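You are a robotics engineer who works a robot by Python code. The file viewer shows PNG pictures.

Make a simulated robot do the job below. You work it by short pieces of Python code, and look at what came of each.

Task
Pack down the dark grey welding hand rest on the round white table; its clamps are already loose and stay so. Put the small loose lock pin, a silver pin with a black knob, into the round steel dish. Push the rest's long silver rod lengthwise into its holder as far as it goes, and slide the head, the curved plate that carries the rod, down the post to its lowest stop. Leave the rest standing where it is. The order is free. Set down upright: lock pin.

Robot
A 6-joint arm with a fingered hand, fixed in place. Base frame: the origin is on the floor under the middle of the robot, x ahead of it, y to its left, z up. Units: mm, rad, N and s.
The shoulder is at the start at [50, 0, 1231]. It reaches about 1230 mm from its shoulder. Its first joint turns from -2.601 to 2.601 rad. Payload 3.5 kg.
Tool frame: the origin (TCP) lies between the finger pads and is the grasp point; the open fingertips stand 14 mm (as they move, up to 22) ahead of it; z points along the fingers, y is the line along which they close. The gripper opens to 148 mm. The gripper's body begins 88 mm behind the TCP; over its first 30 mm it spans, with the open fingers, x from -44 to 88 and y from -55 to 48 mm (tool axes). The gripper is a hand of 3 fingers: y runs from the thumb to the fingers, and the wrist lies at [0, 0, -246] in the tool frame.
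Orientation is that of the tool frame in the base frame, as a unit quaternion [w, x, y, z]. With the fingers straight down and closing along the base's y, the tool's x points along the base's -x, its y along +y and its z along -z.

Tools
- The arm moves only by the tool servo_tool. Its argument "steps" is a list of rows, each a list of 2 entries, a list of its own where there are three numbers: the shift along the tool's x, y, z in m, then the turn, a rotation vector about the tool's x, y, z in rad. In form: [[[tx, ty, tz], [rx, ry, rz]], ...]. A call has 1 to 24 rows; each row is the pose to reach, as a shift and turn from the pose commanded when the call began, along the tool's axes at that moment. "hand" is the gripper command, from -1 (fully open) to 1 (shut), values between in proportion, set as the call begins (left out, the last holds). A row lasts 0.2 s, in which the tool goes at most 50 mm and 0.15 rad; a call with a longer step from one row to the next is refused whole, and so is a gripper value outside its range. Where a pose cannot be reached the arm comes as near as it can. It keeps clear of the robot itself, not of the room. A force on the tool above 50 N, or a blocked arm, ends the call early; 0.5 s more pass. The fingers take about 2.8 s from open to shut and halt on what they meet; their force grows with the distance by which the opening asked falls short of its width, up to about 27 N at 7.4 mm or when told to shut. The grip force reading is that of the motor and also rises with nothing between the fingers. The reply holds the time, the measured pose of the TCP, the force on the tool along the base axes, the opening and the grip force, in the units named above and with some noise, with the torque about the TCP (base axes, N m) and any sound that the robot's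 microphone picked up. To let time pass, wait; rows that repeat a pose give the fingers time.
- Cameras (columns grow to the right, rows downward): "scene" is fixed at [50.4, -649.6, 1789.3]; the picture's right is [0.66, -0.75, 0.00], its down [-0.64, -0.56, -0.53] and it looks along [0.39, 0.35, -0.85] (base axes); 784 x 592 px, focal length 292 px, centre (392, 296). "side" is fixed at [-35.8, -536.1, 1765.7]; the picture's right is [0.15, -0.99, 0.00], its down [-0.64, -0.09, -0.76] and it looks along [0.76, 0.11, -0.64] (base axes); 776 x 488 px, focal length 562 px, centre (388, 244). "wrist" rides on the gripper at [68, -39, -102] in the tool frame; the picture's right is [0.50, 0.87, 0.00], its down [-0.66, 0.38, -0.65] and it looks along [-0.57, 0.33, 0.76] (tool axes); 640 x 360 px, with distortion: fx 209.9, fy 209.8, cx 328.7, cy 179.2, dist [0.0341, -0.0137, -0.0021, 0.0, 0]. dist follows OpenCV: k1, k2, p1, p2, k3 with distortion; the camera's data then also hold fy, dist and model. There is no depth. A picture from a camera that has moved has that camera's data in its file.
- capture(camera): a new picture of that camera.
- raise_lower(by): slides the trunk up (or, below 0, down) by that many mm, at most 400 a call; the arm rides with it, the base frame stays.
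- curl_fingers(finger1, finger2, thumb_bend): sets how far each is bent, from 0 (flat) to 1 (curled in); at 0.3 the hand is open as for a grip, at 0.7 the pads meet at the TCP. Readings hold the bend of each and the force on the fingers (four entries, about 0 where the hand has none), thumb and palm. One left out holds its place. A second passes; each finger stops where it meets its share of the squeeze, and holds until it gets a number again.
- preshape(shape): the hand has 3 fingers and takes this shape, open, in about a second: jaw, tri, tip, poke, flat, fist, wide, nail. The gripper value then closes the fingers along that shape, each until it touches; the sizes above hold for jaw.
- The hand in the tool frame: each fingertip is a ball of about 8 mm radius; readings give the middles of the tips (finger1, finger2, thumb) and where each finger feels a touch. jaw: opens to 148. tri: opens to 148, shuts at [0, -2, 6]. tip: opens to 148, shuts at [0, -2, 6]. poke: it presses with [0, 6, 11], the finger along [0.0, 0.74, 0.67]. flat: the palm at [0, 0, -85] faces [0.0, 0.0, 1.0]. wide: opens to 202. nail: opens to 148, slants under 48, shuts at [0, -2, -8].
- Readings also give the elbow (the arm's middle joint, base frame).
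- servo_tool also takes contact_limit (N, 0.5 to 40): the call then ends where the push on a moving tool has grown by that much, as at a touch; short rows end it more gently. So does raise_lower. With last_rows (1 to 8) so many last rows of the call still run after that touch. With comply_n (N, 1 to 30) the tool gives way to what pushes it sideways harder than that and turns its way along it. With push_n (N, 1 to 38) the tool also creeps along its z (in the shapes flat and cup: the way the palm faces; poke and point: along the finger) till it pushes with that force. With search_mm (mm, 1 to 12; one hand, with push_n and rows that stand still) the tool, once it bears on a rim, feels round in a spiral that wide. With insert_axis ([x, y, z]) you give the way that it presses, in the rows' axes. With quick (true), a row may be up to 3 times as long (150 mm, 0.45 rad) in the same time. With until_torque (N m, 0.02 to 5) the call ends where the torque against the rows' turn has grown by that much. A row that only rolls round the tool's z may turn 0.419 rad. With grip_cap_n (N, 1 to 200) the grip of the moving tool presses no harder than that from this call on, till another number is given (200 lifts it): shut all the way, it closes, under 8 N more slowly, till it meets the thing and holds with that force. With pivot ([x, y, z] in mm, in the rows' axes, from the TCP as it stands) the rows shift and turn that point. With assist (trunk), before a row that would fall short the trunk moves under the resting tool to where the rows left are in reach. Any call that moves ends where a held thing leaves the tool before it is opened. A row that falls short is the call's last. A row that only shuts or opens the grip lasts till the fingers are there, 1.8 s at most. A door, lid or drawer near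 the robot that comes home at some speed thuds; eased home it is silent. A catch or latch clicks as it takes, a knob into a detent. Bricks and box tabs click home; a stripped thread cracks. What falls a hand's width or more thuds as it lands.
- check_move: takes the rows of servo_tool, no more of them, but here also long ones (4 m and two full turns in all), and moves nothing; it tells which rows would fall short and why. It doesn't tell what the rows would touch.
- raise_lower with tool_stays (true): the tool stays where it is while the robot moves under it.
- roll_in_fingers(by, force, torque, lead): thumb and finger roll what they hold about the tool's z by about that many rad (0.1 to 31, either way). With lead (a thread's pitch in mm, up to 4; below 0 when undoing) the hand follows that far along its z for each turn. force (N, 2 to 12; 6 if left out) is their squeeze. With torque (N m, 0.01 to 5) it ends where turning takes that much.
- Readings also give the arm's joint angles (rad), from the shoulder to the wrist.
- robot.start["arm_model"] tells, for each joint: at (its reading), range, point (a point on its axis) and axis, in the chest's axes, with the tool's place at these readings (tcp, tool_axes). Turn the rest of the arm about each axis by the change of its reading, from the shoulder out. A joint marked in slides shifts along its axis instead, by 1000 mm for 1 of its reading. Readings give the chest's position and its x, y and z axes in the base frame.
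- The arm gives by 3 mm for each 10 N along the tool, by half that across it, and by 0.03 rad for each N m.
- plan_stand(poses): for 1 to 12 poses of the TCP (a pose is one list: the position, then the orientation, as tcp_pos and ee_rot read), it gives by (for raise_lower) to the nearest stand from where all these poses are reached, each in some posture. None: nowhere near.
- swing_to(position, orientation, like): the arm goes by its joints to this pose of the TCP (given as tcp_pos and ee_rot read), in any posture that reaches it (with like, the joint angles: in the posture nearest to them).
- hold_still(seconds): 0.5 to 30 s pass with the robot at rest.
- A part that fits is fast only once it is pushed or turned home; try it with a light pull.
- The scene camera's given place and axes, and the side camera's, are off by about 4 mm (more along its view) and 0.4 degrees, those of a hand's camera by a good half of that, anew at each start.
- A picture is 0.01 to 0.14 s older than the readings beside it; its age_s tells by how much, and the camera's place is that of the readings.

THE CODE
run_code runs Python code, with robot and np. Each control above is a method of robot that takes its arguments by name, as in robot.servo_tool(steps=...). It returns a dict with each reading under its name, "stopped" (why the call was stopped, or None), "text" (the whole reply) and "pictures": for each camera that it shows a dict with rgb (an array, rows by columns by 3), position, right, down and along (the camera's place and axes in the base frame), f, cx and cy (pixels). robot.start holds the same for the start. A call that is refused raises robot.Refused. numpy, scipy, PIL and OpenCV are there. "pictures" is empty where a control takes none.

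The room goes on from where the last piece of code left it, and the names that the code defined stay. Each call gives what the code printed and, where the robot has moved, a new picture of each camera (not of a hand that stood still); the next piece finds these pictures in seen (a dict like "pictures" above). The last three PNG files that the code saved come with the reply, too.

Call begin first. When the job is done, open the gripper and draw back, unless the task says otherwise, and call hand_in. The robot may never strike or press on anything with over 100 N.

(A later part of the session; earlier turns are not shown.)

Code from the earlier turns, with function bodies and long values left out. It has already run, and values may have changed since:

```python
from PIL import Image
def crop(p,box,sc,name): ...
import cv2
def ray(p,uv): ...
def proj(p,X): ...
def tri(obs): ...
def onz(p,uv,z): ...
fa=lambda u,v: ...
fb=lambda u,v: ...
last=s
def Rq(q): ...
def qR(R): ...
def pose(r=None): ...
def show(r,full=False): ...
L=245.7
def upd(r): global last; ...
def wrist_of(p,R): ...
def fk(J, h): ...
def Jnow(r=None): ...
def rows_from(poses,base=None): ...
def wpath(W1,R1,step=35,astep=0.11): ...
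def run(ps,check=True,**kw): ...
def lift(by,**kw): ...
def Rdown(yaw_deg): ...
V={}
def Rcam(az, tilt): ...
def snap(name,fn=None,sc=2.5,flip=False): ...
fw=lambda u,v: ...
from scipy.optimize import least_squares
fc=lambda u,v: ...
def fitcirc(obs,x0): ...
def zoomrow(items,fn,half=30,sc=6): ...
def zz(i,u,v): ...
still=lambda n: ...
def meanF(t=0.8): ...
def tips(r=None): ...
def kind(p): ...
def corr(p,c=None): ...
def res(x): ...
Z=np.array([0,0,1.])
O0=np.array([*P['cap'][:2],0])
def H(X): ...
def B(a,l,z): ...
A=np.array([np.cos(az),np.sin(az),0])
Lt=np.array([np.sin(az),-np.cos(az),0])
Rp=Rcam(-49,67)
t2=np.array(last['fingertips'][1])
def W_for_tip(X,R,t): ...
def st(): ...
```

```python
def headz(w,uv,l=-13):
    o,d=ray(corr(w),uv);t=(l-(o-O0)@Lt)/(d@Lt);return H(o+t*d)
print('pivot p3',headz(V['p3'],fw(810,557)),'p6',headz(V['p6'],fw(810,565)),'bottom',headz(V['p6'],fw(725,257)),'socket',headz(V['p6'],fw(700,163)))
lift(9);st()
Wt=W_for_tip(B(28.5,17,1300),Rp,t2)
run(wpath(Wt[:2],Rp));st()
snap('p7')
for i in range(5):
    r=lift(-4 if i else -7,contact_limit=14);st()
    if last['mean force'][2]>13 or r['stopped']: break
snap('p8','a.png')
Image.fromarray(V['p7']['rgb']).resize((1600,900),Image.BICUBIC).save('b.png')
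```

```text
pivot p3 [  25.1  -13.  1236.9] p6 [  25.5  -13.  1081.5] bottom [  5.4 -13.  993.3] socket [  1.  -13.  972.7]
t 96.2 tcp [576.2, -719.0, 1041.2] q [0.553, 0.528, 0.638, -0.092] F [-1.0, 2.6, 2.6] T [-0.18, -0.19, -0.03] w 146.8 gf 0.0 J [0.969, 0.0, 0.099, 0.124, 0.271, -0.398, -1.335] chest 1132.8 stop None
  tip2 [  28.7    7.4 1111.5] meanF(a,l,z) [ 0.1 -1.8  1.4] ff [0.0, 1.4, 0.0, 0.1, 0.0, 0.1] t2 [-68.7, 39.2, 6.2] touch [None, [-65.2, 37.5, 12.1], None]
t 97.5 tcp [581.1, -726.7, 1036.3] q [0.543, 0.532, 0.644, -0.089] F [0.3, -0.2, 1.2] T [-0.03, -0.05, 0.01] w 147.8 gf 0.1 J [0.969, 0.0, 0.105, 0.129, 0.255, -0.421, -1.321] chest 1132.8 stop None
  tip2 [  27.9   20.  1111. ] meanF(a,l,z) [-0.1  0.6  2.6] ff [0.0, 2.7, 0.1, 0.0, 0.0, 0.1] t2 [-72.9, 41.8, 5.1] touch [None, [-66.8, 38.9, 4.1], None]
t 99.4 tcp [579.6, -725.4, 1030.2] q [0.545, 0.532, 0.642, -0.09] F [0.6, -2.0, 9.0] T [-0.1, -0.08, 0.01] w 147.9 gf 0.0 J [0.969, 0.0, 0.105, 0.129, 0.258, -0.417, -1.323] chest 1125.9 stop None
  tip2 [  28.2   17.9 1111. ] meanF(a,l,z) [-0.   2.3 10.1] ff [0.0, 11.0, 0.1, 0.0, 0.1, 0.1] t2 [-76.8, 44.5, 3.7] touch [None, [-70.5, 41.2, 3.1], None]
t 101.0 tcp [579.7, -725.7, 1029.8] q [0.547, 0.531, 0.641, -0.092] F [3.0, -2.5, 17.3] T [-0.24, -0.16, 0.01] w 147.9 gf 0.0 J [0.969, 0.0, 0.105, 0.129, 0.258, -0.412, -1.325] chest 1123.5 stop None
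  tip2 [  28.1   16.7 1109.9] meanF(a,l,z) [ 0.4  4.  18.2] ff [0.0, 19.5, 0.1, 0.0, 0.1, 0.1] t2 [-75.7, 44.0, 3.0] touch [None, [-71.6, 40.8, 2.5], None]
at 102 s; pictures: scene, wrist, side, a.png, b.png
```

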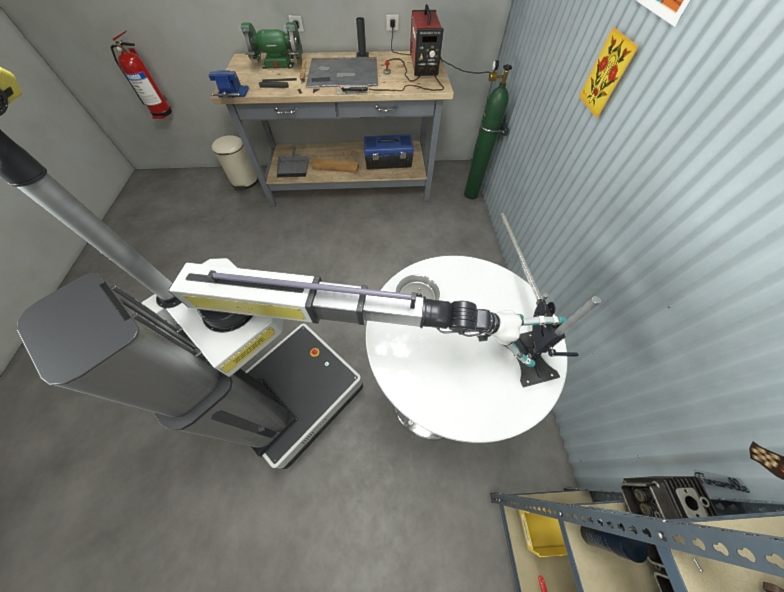

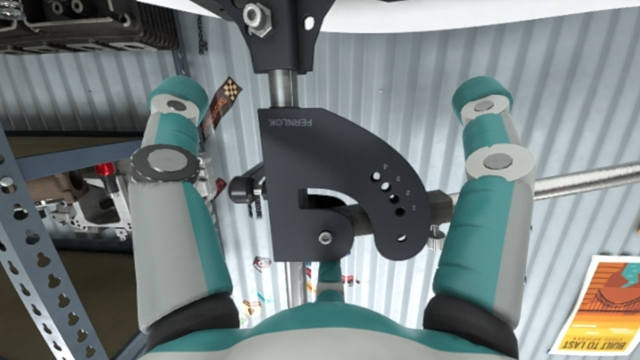

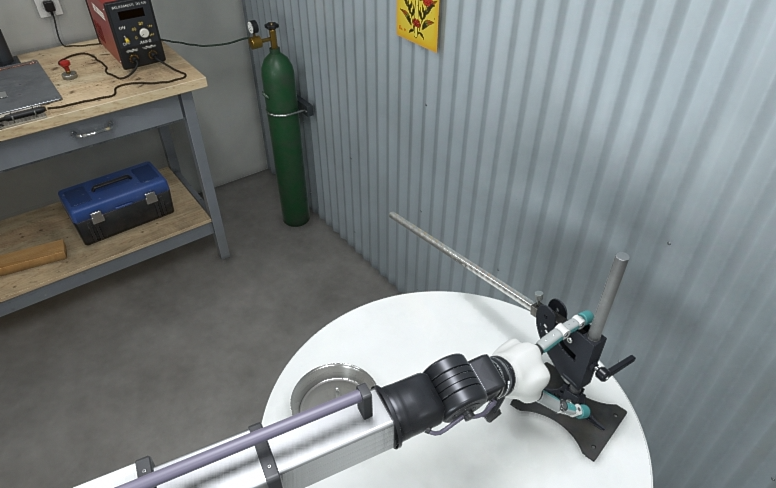

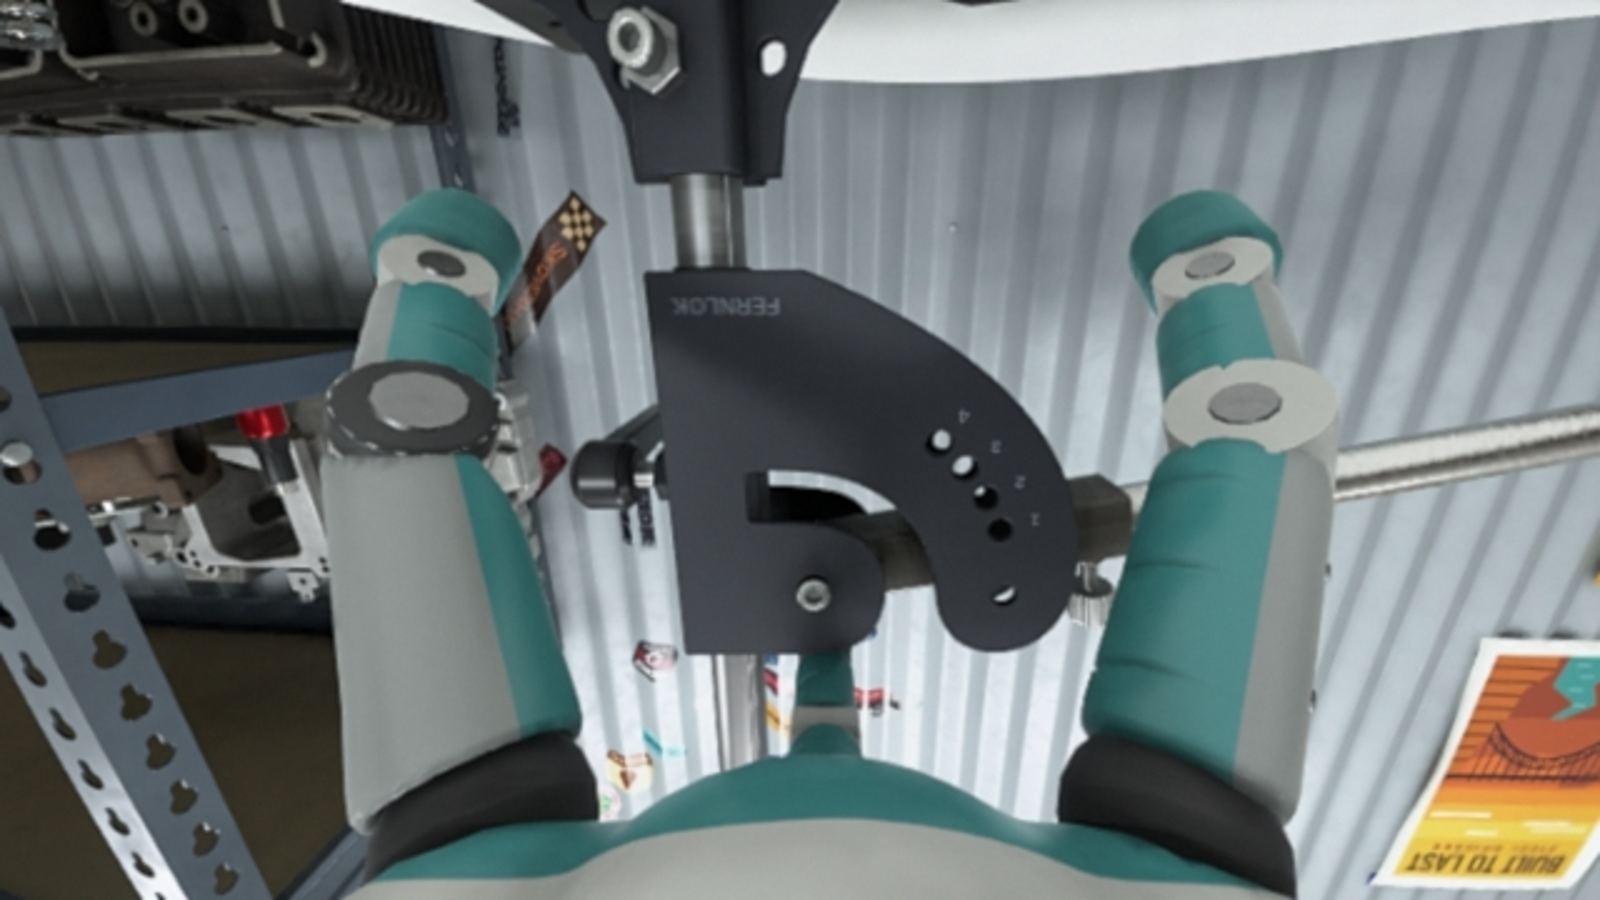

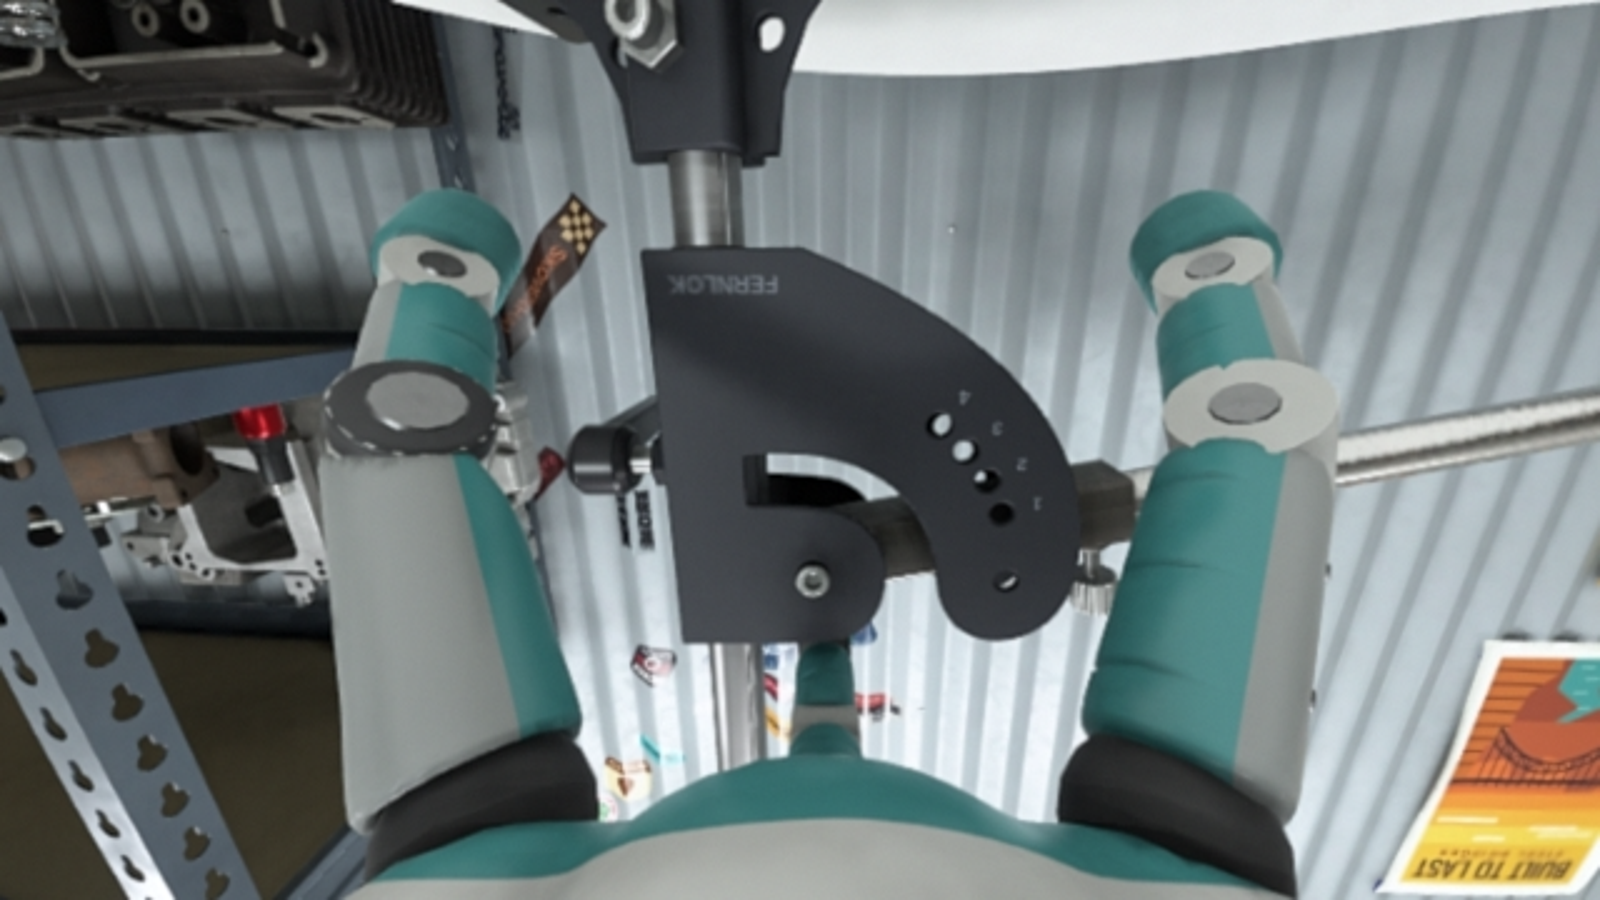

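```python
for k,a,b,c in [('p7',(813,580),(725,249),(700,151)),('p8',(814,594),(725,270),(700,175))]:
    print(k,headz(V[k],fw(*a)),headz(V[k],fw(*b)),headz(V[k],fw(*c)))
lift(35);st()
p,R=pose();W=wrist_of(p,R)
run(wpath((W-Lt*60)[:2],Rp))
lift(150)
r=run(wpath([600,-400],Rcam(-49,25)));print(H(tips()))
snap('r1','a.png')
S1=robot.capture(camera='side')['pictures']['side'];C1=robot.capture(camera='scene')['pictures']['scene']
crop(S1,(370,130,690,480),3.5,'b.png')
```

```text
p7 [  25.5  -13.  1080.2] [  5.9 -13.  992.9] [  1.8 -13.  973. ]
p8 [  24.5  -13.  1080.5] [  4.5 -13.  992.5] [  0.3 -13.  972.8]
t 102.7 tcp [581.2, -726.0, 1059.6] q [0.542, 0.532, 0.644, -0.089] F [1.5, -1.9, 4.6] T [-0.06, -0.03, 0.02] w 145.7 gf 0.0 J [0.969, 0.0, 0.105, 0.131, 0.255, -0.421, -1.321] chest 1156.5 stop None
  tip2 [  26.4   17.4 1121.1] meanF(a,l,z) [0.4 0.5 1.2] ff [0.1, 0.0, 0.0, 0.0, 0.0, 0.0] t2 [-63.4, 34.8, 9.3] touch None
t 104.2 tcp [542.2, -681.8, 1061.8] q [0.545, 0.53, 0.643, -0.094] F [0.7, -0.8, 0.0] T [0.0, -0.01, -0.04] w 147.7 gf 0.1 J [0.977, 0.0, 0.075, 0.099, 0.274, -0.415, -1.351] chest 1156.6 stop None
t 106.5 tcp [541.5, -681.9, 1211.5] q [0.544, 0.531, 0.643, -0.094] F [0.4, -0.8, -0.3] T [0.0, 0.02, -0.01] w 147.7 gf 0.1 J [0.977, 0.0, 0.075, 0.099, 0.272, -0.415, -1.349] chest 1306.4 stop None
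t 108.7 tcp [668.8, -477.2, 1084.4] q [0.216, 0.62, 0.754, -0.035] F [-0.1, -0.3, 0.0] T [-0.01, 0.03, 0.01] w 147.7 gf 0.1 J [0.628, 0.0, 0.108, 0.131, -0.103, -1.141, -0.801] chest 1306.4 stop None
[[ 329.4 -182.9 1061.3]
 [ 258.5  -72.6 1114.2]
 [ 187.4 -183.  1061. ]]
at 109 s; pictures: scene, wrist, side, a.png, b.png
```

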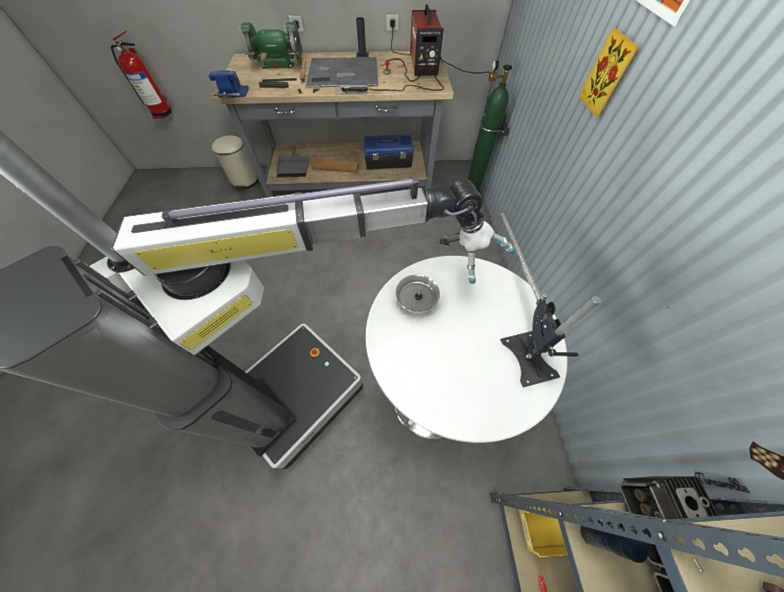

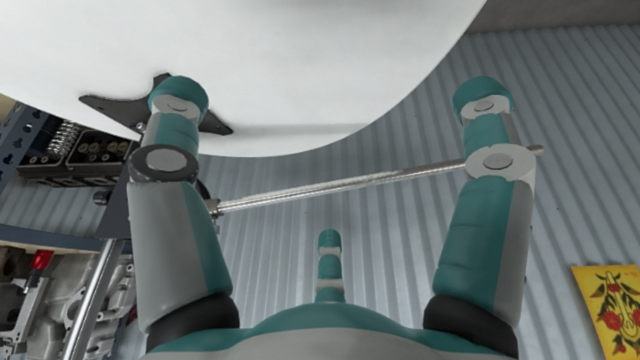

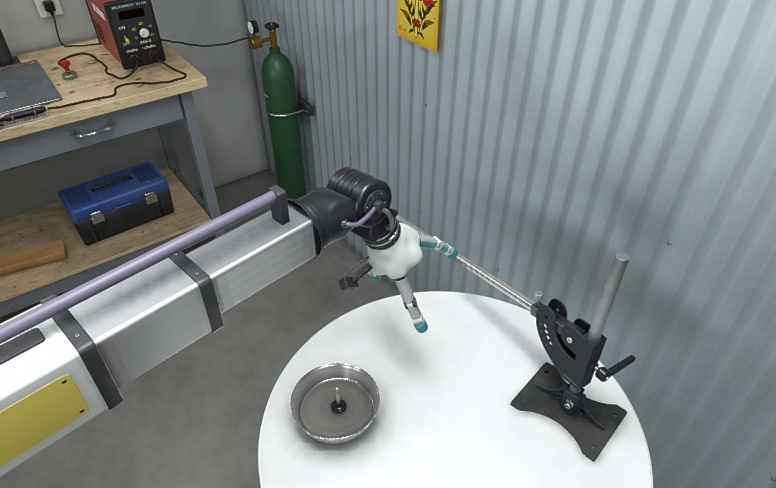

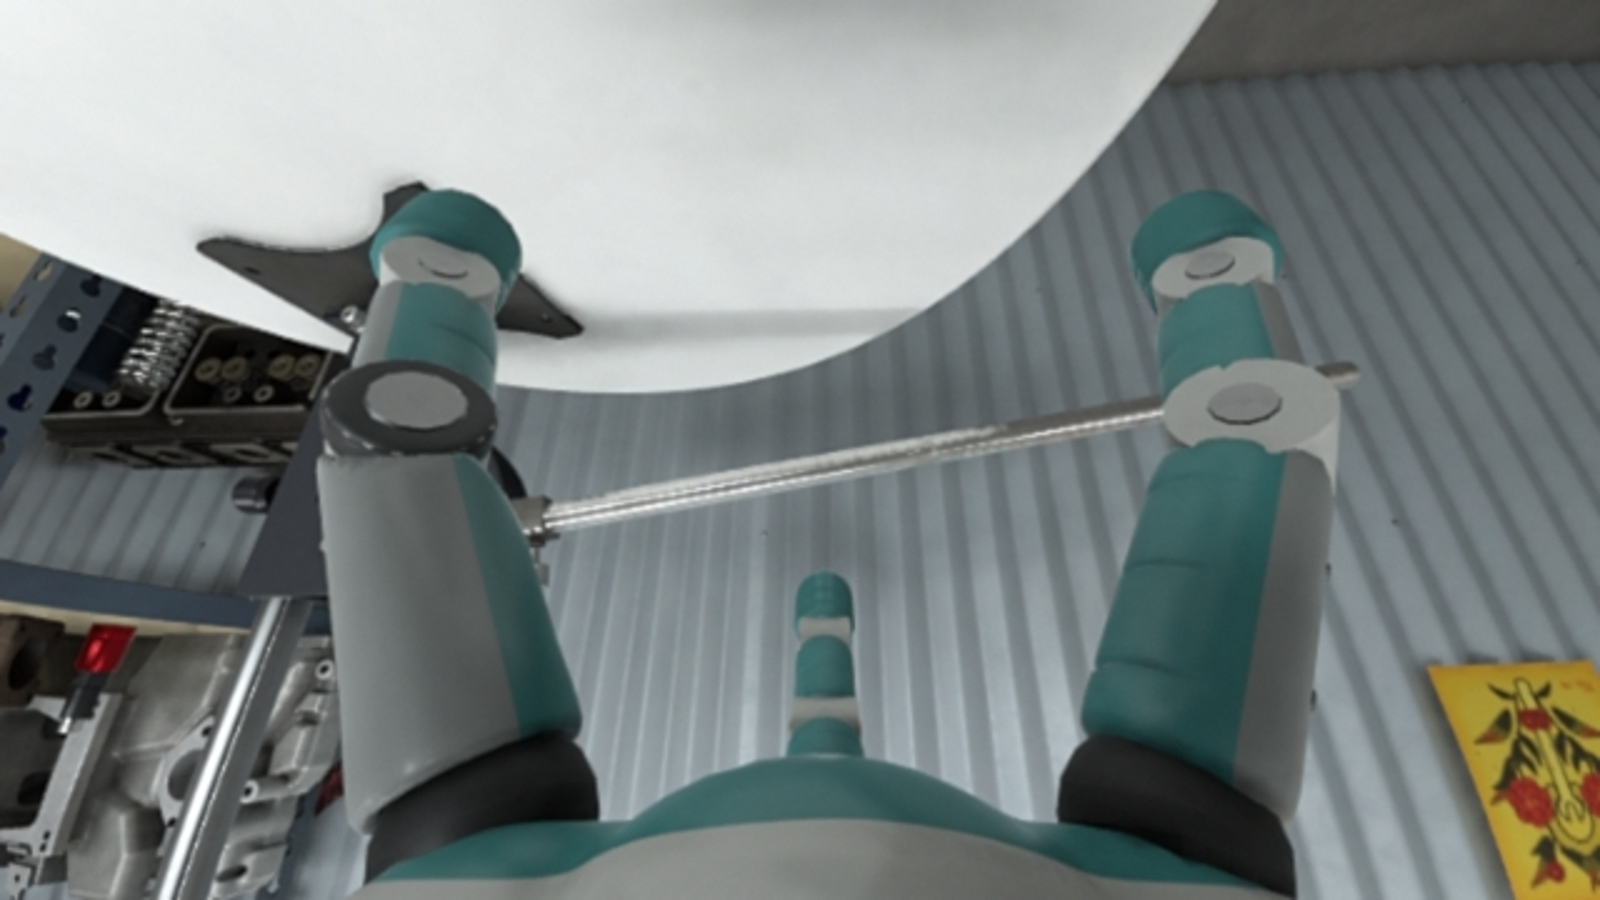

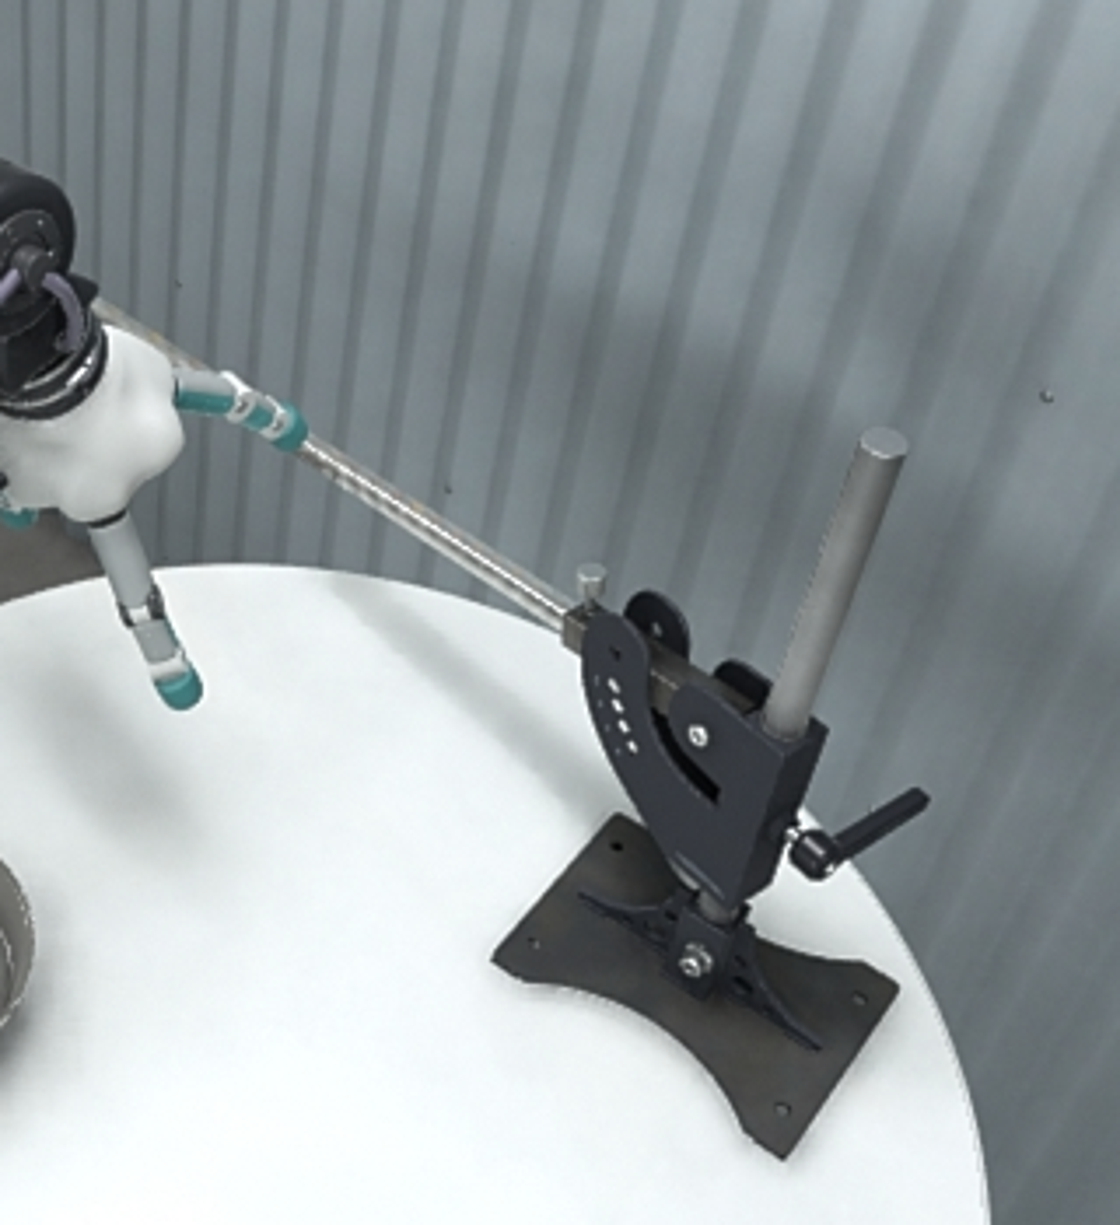

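```python
sl=np.radians(10.65)
def rodframe():
    U=np.cos(sl)*A-np.sin(sl)*Z;N=-np.sin(sl)*A-np.cos(sl)*Z;return U,N
U,N=rodframe()
def Rrod(phi):
    z=np.cos(phi)*N+np.sin(phi)*Lt;x=U;return np.stack([x,np.cross(z,x),z],1)
piv=B(25.3,0,1080.3)
def rodpt(a): return piv+U*(a-25.3)/np.cos(sl)
G=np.array([0,-4.8,5.0])
Rg=Rrod(np.radians(40));Xg=rodpt(310)
Wg=Xg-Rg@G-L*Rg[:,2];print(Xg,Wg)
r=upd(robot.preshape(shape='jaw'))
r=upd(robot.servo_tool(steps=still(2),hand=0.1));show(r);print(r['fingertips'])
r=run(wpath([640,-390],Rg));print(H(tips()))
snap('r2')
r=run(wpath(Wg[:2],Rg));print(H(tips()))
snap('r3')
def overlay(k,fn,pts,sc=2.5):
    w=corr(V[k]);im=np.array(Image.fromarray(V[k]['rgb']).resize((int(640*sc),int(360*sc)),Image.BICUBIC))
    for X in pts:
        if (X-w['position'])@w['along']>15:
            u,v=proj(w,X)*sc
            if abs(u)<5000 and abs(v)<5000: cv2.circle(im,(int(round(u)),int(round(v))),3,(255,0,0),-1)
    Image.fromarray(im).save(fn)
overlay('r2','a.png',[rodpt(a) for a in np.arange(115,565,25)]+[rodpt(564)])
overlay('r3','b.png',[rodpt(a) for a in np.arange(115,565,25)]+[rodpt(564)])
```

```text
[ 805.4 -555.8 1026.8] [ 729.3 -413.3 1218.5]
t 112.0 tcp [669.0, -477.3, 1084.4] q [0.217, 0.619, 0.754, -0.034] F [0.0, -0.1, -0.6] T [0.0, 0.0, 0.0] w 66.1 gf 0.0 J [0.628, 0.0, 0.108, 0.131, -0.099, -1.14, -0.803] chest 1306.4 stop None
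[[34.4, 20.2, 5.7], [-35.7, 19.6, 4.9], [0.8, -40.8, 5.5]]
t 114.4 tcp [717.1, -531.9, 1122.8] q [0.346, 0.866, 0.36, 0.036] F [-0.5, -0.2, 0.3] T [0.0, 0.0, -0.01] w 66.6 gf 0.0 J [0.585, 0.0, 0.124, 0.145, -0.386, -0.956, 0.323] chest 1307.4 stop None
[[ 295.8  -55.2 1124.7]
 [ 225.7  -56.7 1137.5]
 [ 254.1 -104.  1093. ]]
t 115.5 tcp [805.8, -555.5, 1123.8] q [0.35, 0.865, 0.359, 0.037] F [0.3, 0.2, -0.3] T [0.02, 0.01, 0.0] w 66.6 gf 0.0 J [0.546, 0.0, 0.168, 0.188, -0.414, -0.965, 0.368] chest 1307.6 stop None
[[ 347.3   20.8 1125.9]
 [ 277.2   19.1 1138.7]
 [ 305.5  -27.7 1093.7]]
at 115 s; pictures: scene, wrist, side, a.png, b.png
```

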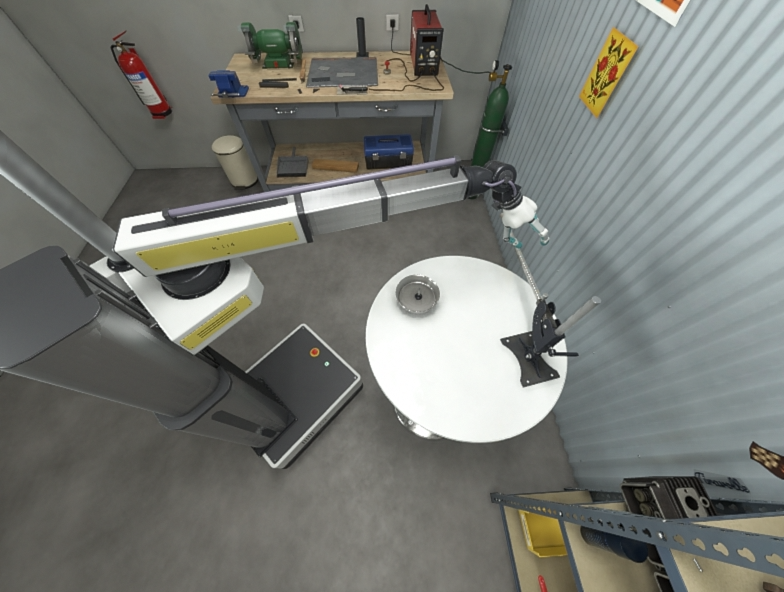

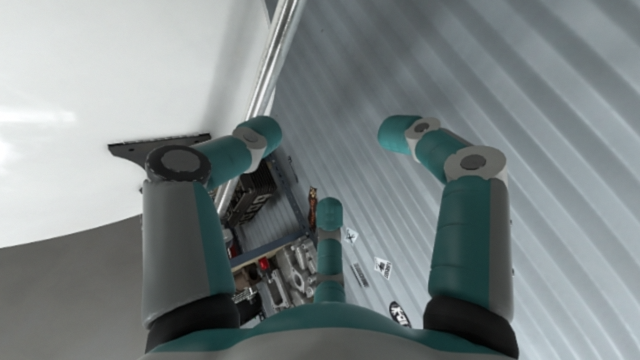

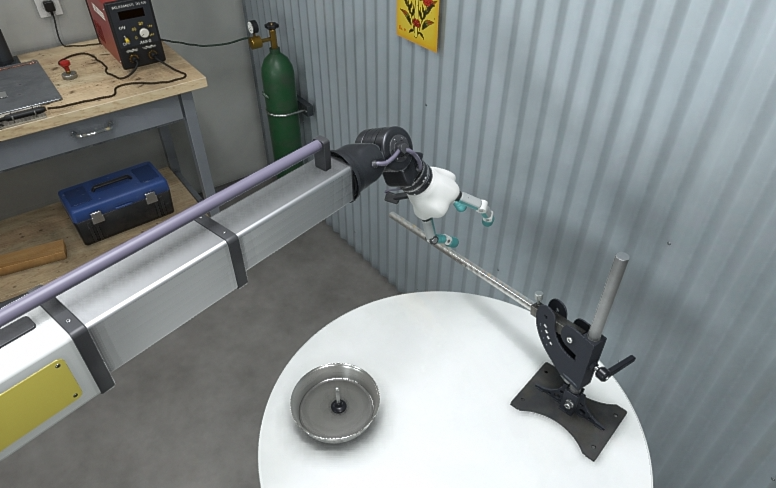

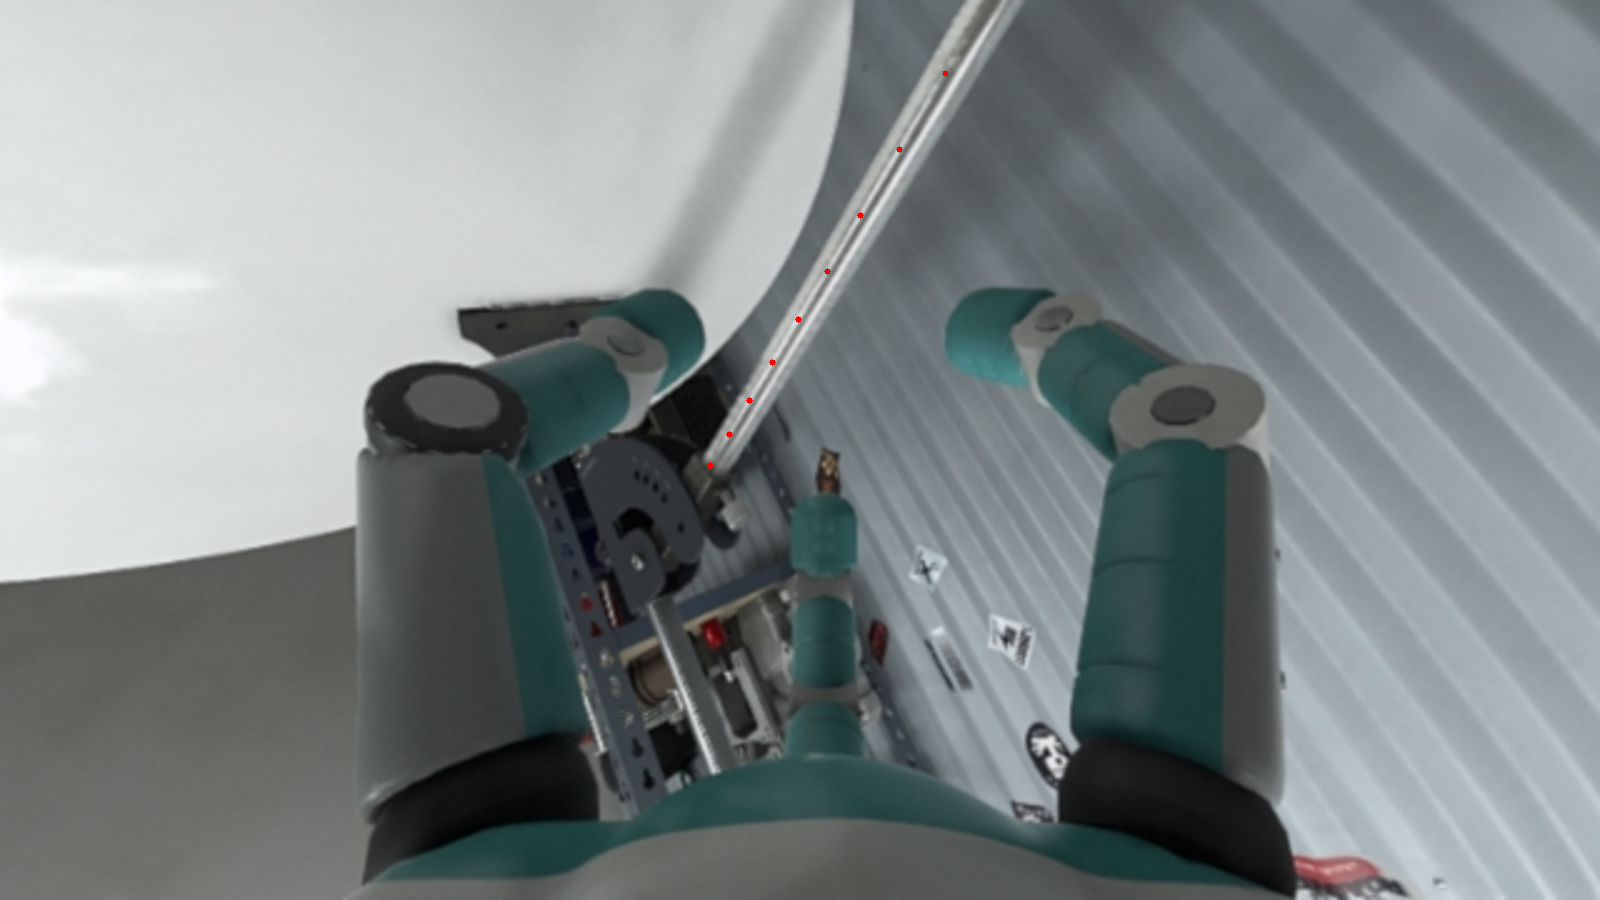

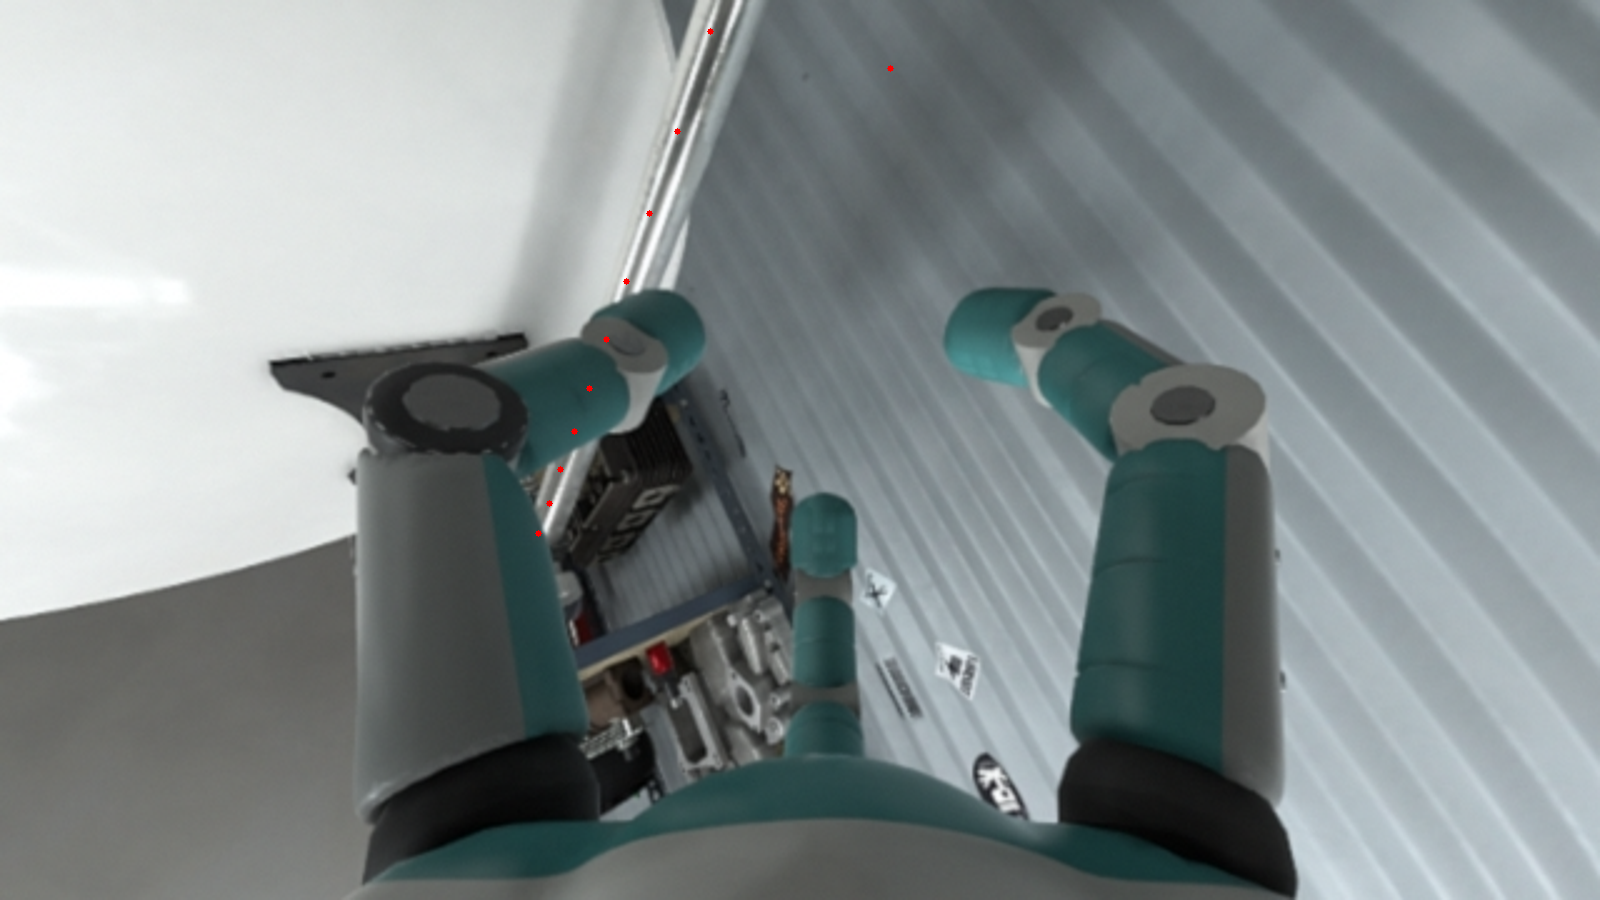

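```python
lift(-50,contact_limit=3)
snap('r4')
obs=[('r3',a) for a in [(722,31),(687,131),(661,213),(639,281),(552,500)]]+[('r2',a) for a in [(946,73),(900,149),(829,271),(752,400),(714,465)]]+[('r1',a) for a in [(550,515),(825,470),(1160,408),(1358,373)]]
def fitrod(obs):
    def res(x):
        p1=B(120,x[0],x[1]);p2=B(420,x[2],x[3]);u=(p2-p1)/np.linalg.norm(p2-p1);out=[]
        for k,uv in obs:
            o,d=ray(corr(V[k]),fw(*uv));n=np.cross(d,u);n/=np.linalg.norm(n);out.append((p1-o)@n)
        return out
    r=least_squares(res,[0,1062,0,1006]);print(r.x,r.fun);return B(120,r.x[0],r.x[1]),B(420,r.x[2],r.x[3])
p1,p2=fitrod(obs);print(H(rodpt(120)),H(rodpt(420)))
overlay('r4','a.png',[p1+(p2-p1)*t for t in np.arange(0,1,1/12)])
```

```text
t 119.0 tcp [805.7, -554.4, 1073.2] q [0.349, 0.864, 0.36, 0.038] F [-0.5, 0.5, 0.3] T [0.02, 0.0, 0.0] w 66.6 gf 0.0 J [0.546, 0.0, 0.166, 0.187, -0.412, -0.965, 0.368] chest 1258.7 stop None
[   1.9 1062.4    5.1 1004. ] [ 0.2  0.1 -0.7 -1.5  0.7  1.   1.2  0.5  0.1 -0.7  0.4 -1.4  0.1 -0.2]
[ 120.     0.  1062.5] [ 420.     0.  1006.1]
at 119 s; pictures: scene, wrist, side, a.png
```

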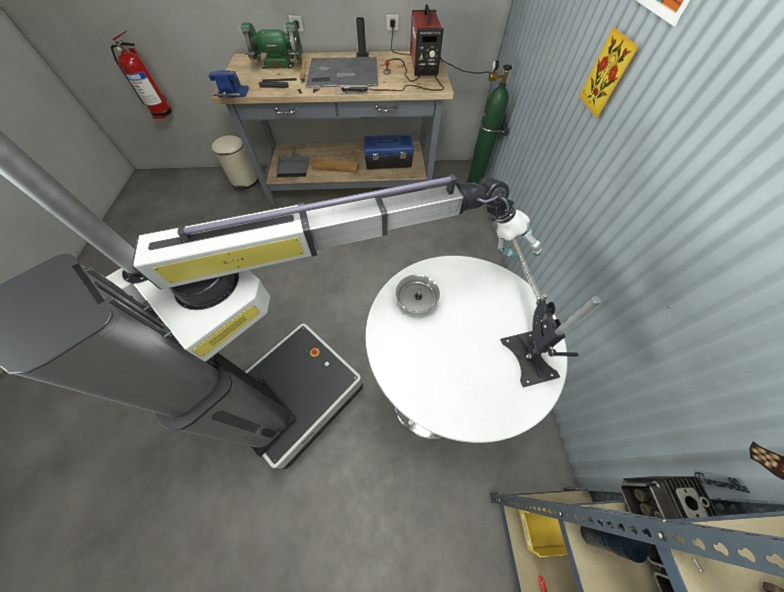

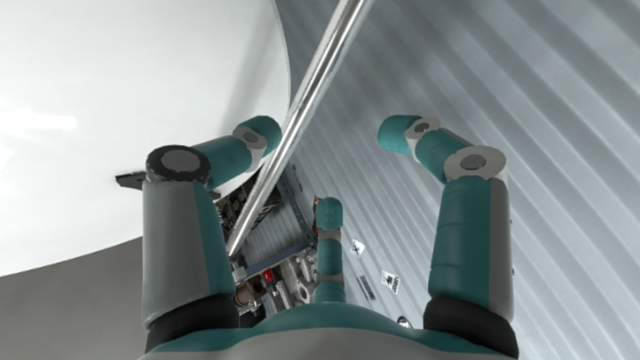

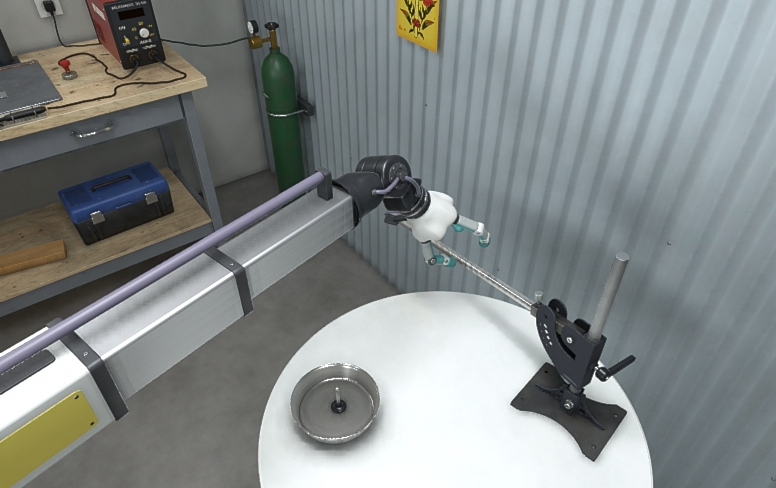

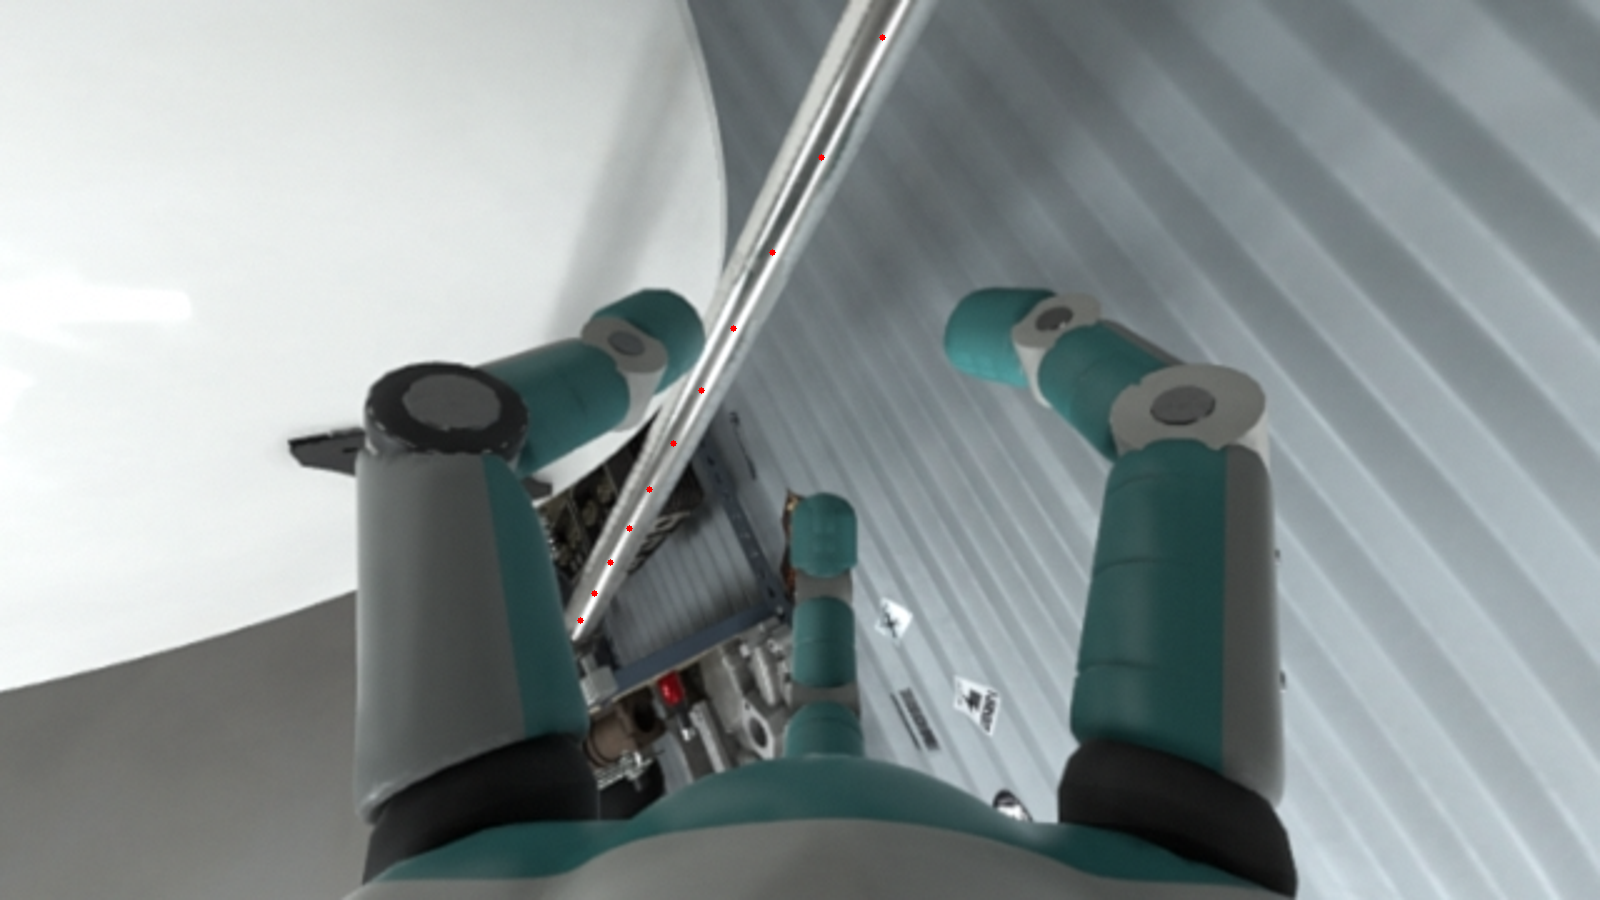

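```python
obs+=[('r4',a) for a in [(870,37),(810,157),(765,252),(671,443),(594,593)]]
p1,p2=fitrod(obs)
U=(p2-p1)/np.linalg.norm(p2-p1)
print('az',np.degrees(np.arctan2(U[1],U[0])),'slope',np.degrees(np.arcsin(U[2])))
for uv in [(772,157),(848,157),(645,443),(697,443)]:
    o,d=ray(corr(V['r4']),fw(*uv));n=np.cross(d,U);n/=np.linalg.norm(n);print((p1-o)@n)
Lr=np.cross(U,Z);Lr/=np.linalg.norm(Lr);N=np.cross(U,Lr);print(Lr@Lt,N)
def Rrod(phi):
    z=np.cos(phi)*N+np.sin(phi)*Lr;x=U;return np.stack([x,np.cross(z,x),z],1)
Xg=p1+U*193;Rg=Rrod(np.radians(40));G=np.array([0,-5,4.5])
Wg=Xg-Rg@G-L*Rg[:,2];print(H(Xg),Wg)
run(wpath(Wg[:2],Rg))
p,R=pose();lift(Wg[2]-wrist_of(p,R)[2],contact_limit=3)
p,R=pose();print('rod in tool',R.T@(Xg-p),R.T@U*100)
snap('r5');overlay('r5','a.png',[p1+(p2-p1)*t for t in np.arange(0,1,1/12)])
```

```text
[   2.9 1061.8    3.  1004.7] [-0.7 -0.7 -1.3 -1.9  1.   0.5  0.8  0.2  0.1 -0.5  0.1 -1.6 -0.2 -0.4  1.3  1.5  1.   0.3  0.2]
az 40.990966358325295 slope -10.771789211337106
9.224129290431655
-6.195194477857189
8.080693874666038
-7.339294304331145
0.9999999875705916 [-0.1 -0.1 -1. ]
[ 309.6    3.  1025.7] [ 731.6 -415.9 1217.1]
t 119.7 tcp [808.5, -560.1, 1073.0] q [0.35, 0.866, 0.356, 0.036] F [-0.4, 0.8, 0.7] T [-0.01, -0.02, -0.02] w 66.6 gf 0.1 J [0.548, 0.0, 0.169, 0.19, -0.417, -0.969, 0.375] chest 1258.7 stop None
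t 122.8 tcp [809.0, -559.4, 1031.9] q [0.349, 0.867, 0.355, 0.036] F [0.2, 0.2, -0.7] T [-0.02, -0.02, -0.01] w 66.6 gf 0.0 J [0.548, 0.0, 0.169, 0.19, -0.415, -0.969, 0.375] chest 1217.4 stop None
rod in tool [ 0.4 -5.6  3.5] [100.   -0.6  -0.2]
at 123 s; pictures: scene, wrist, side, a.png
```

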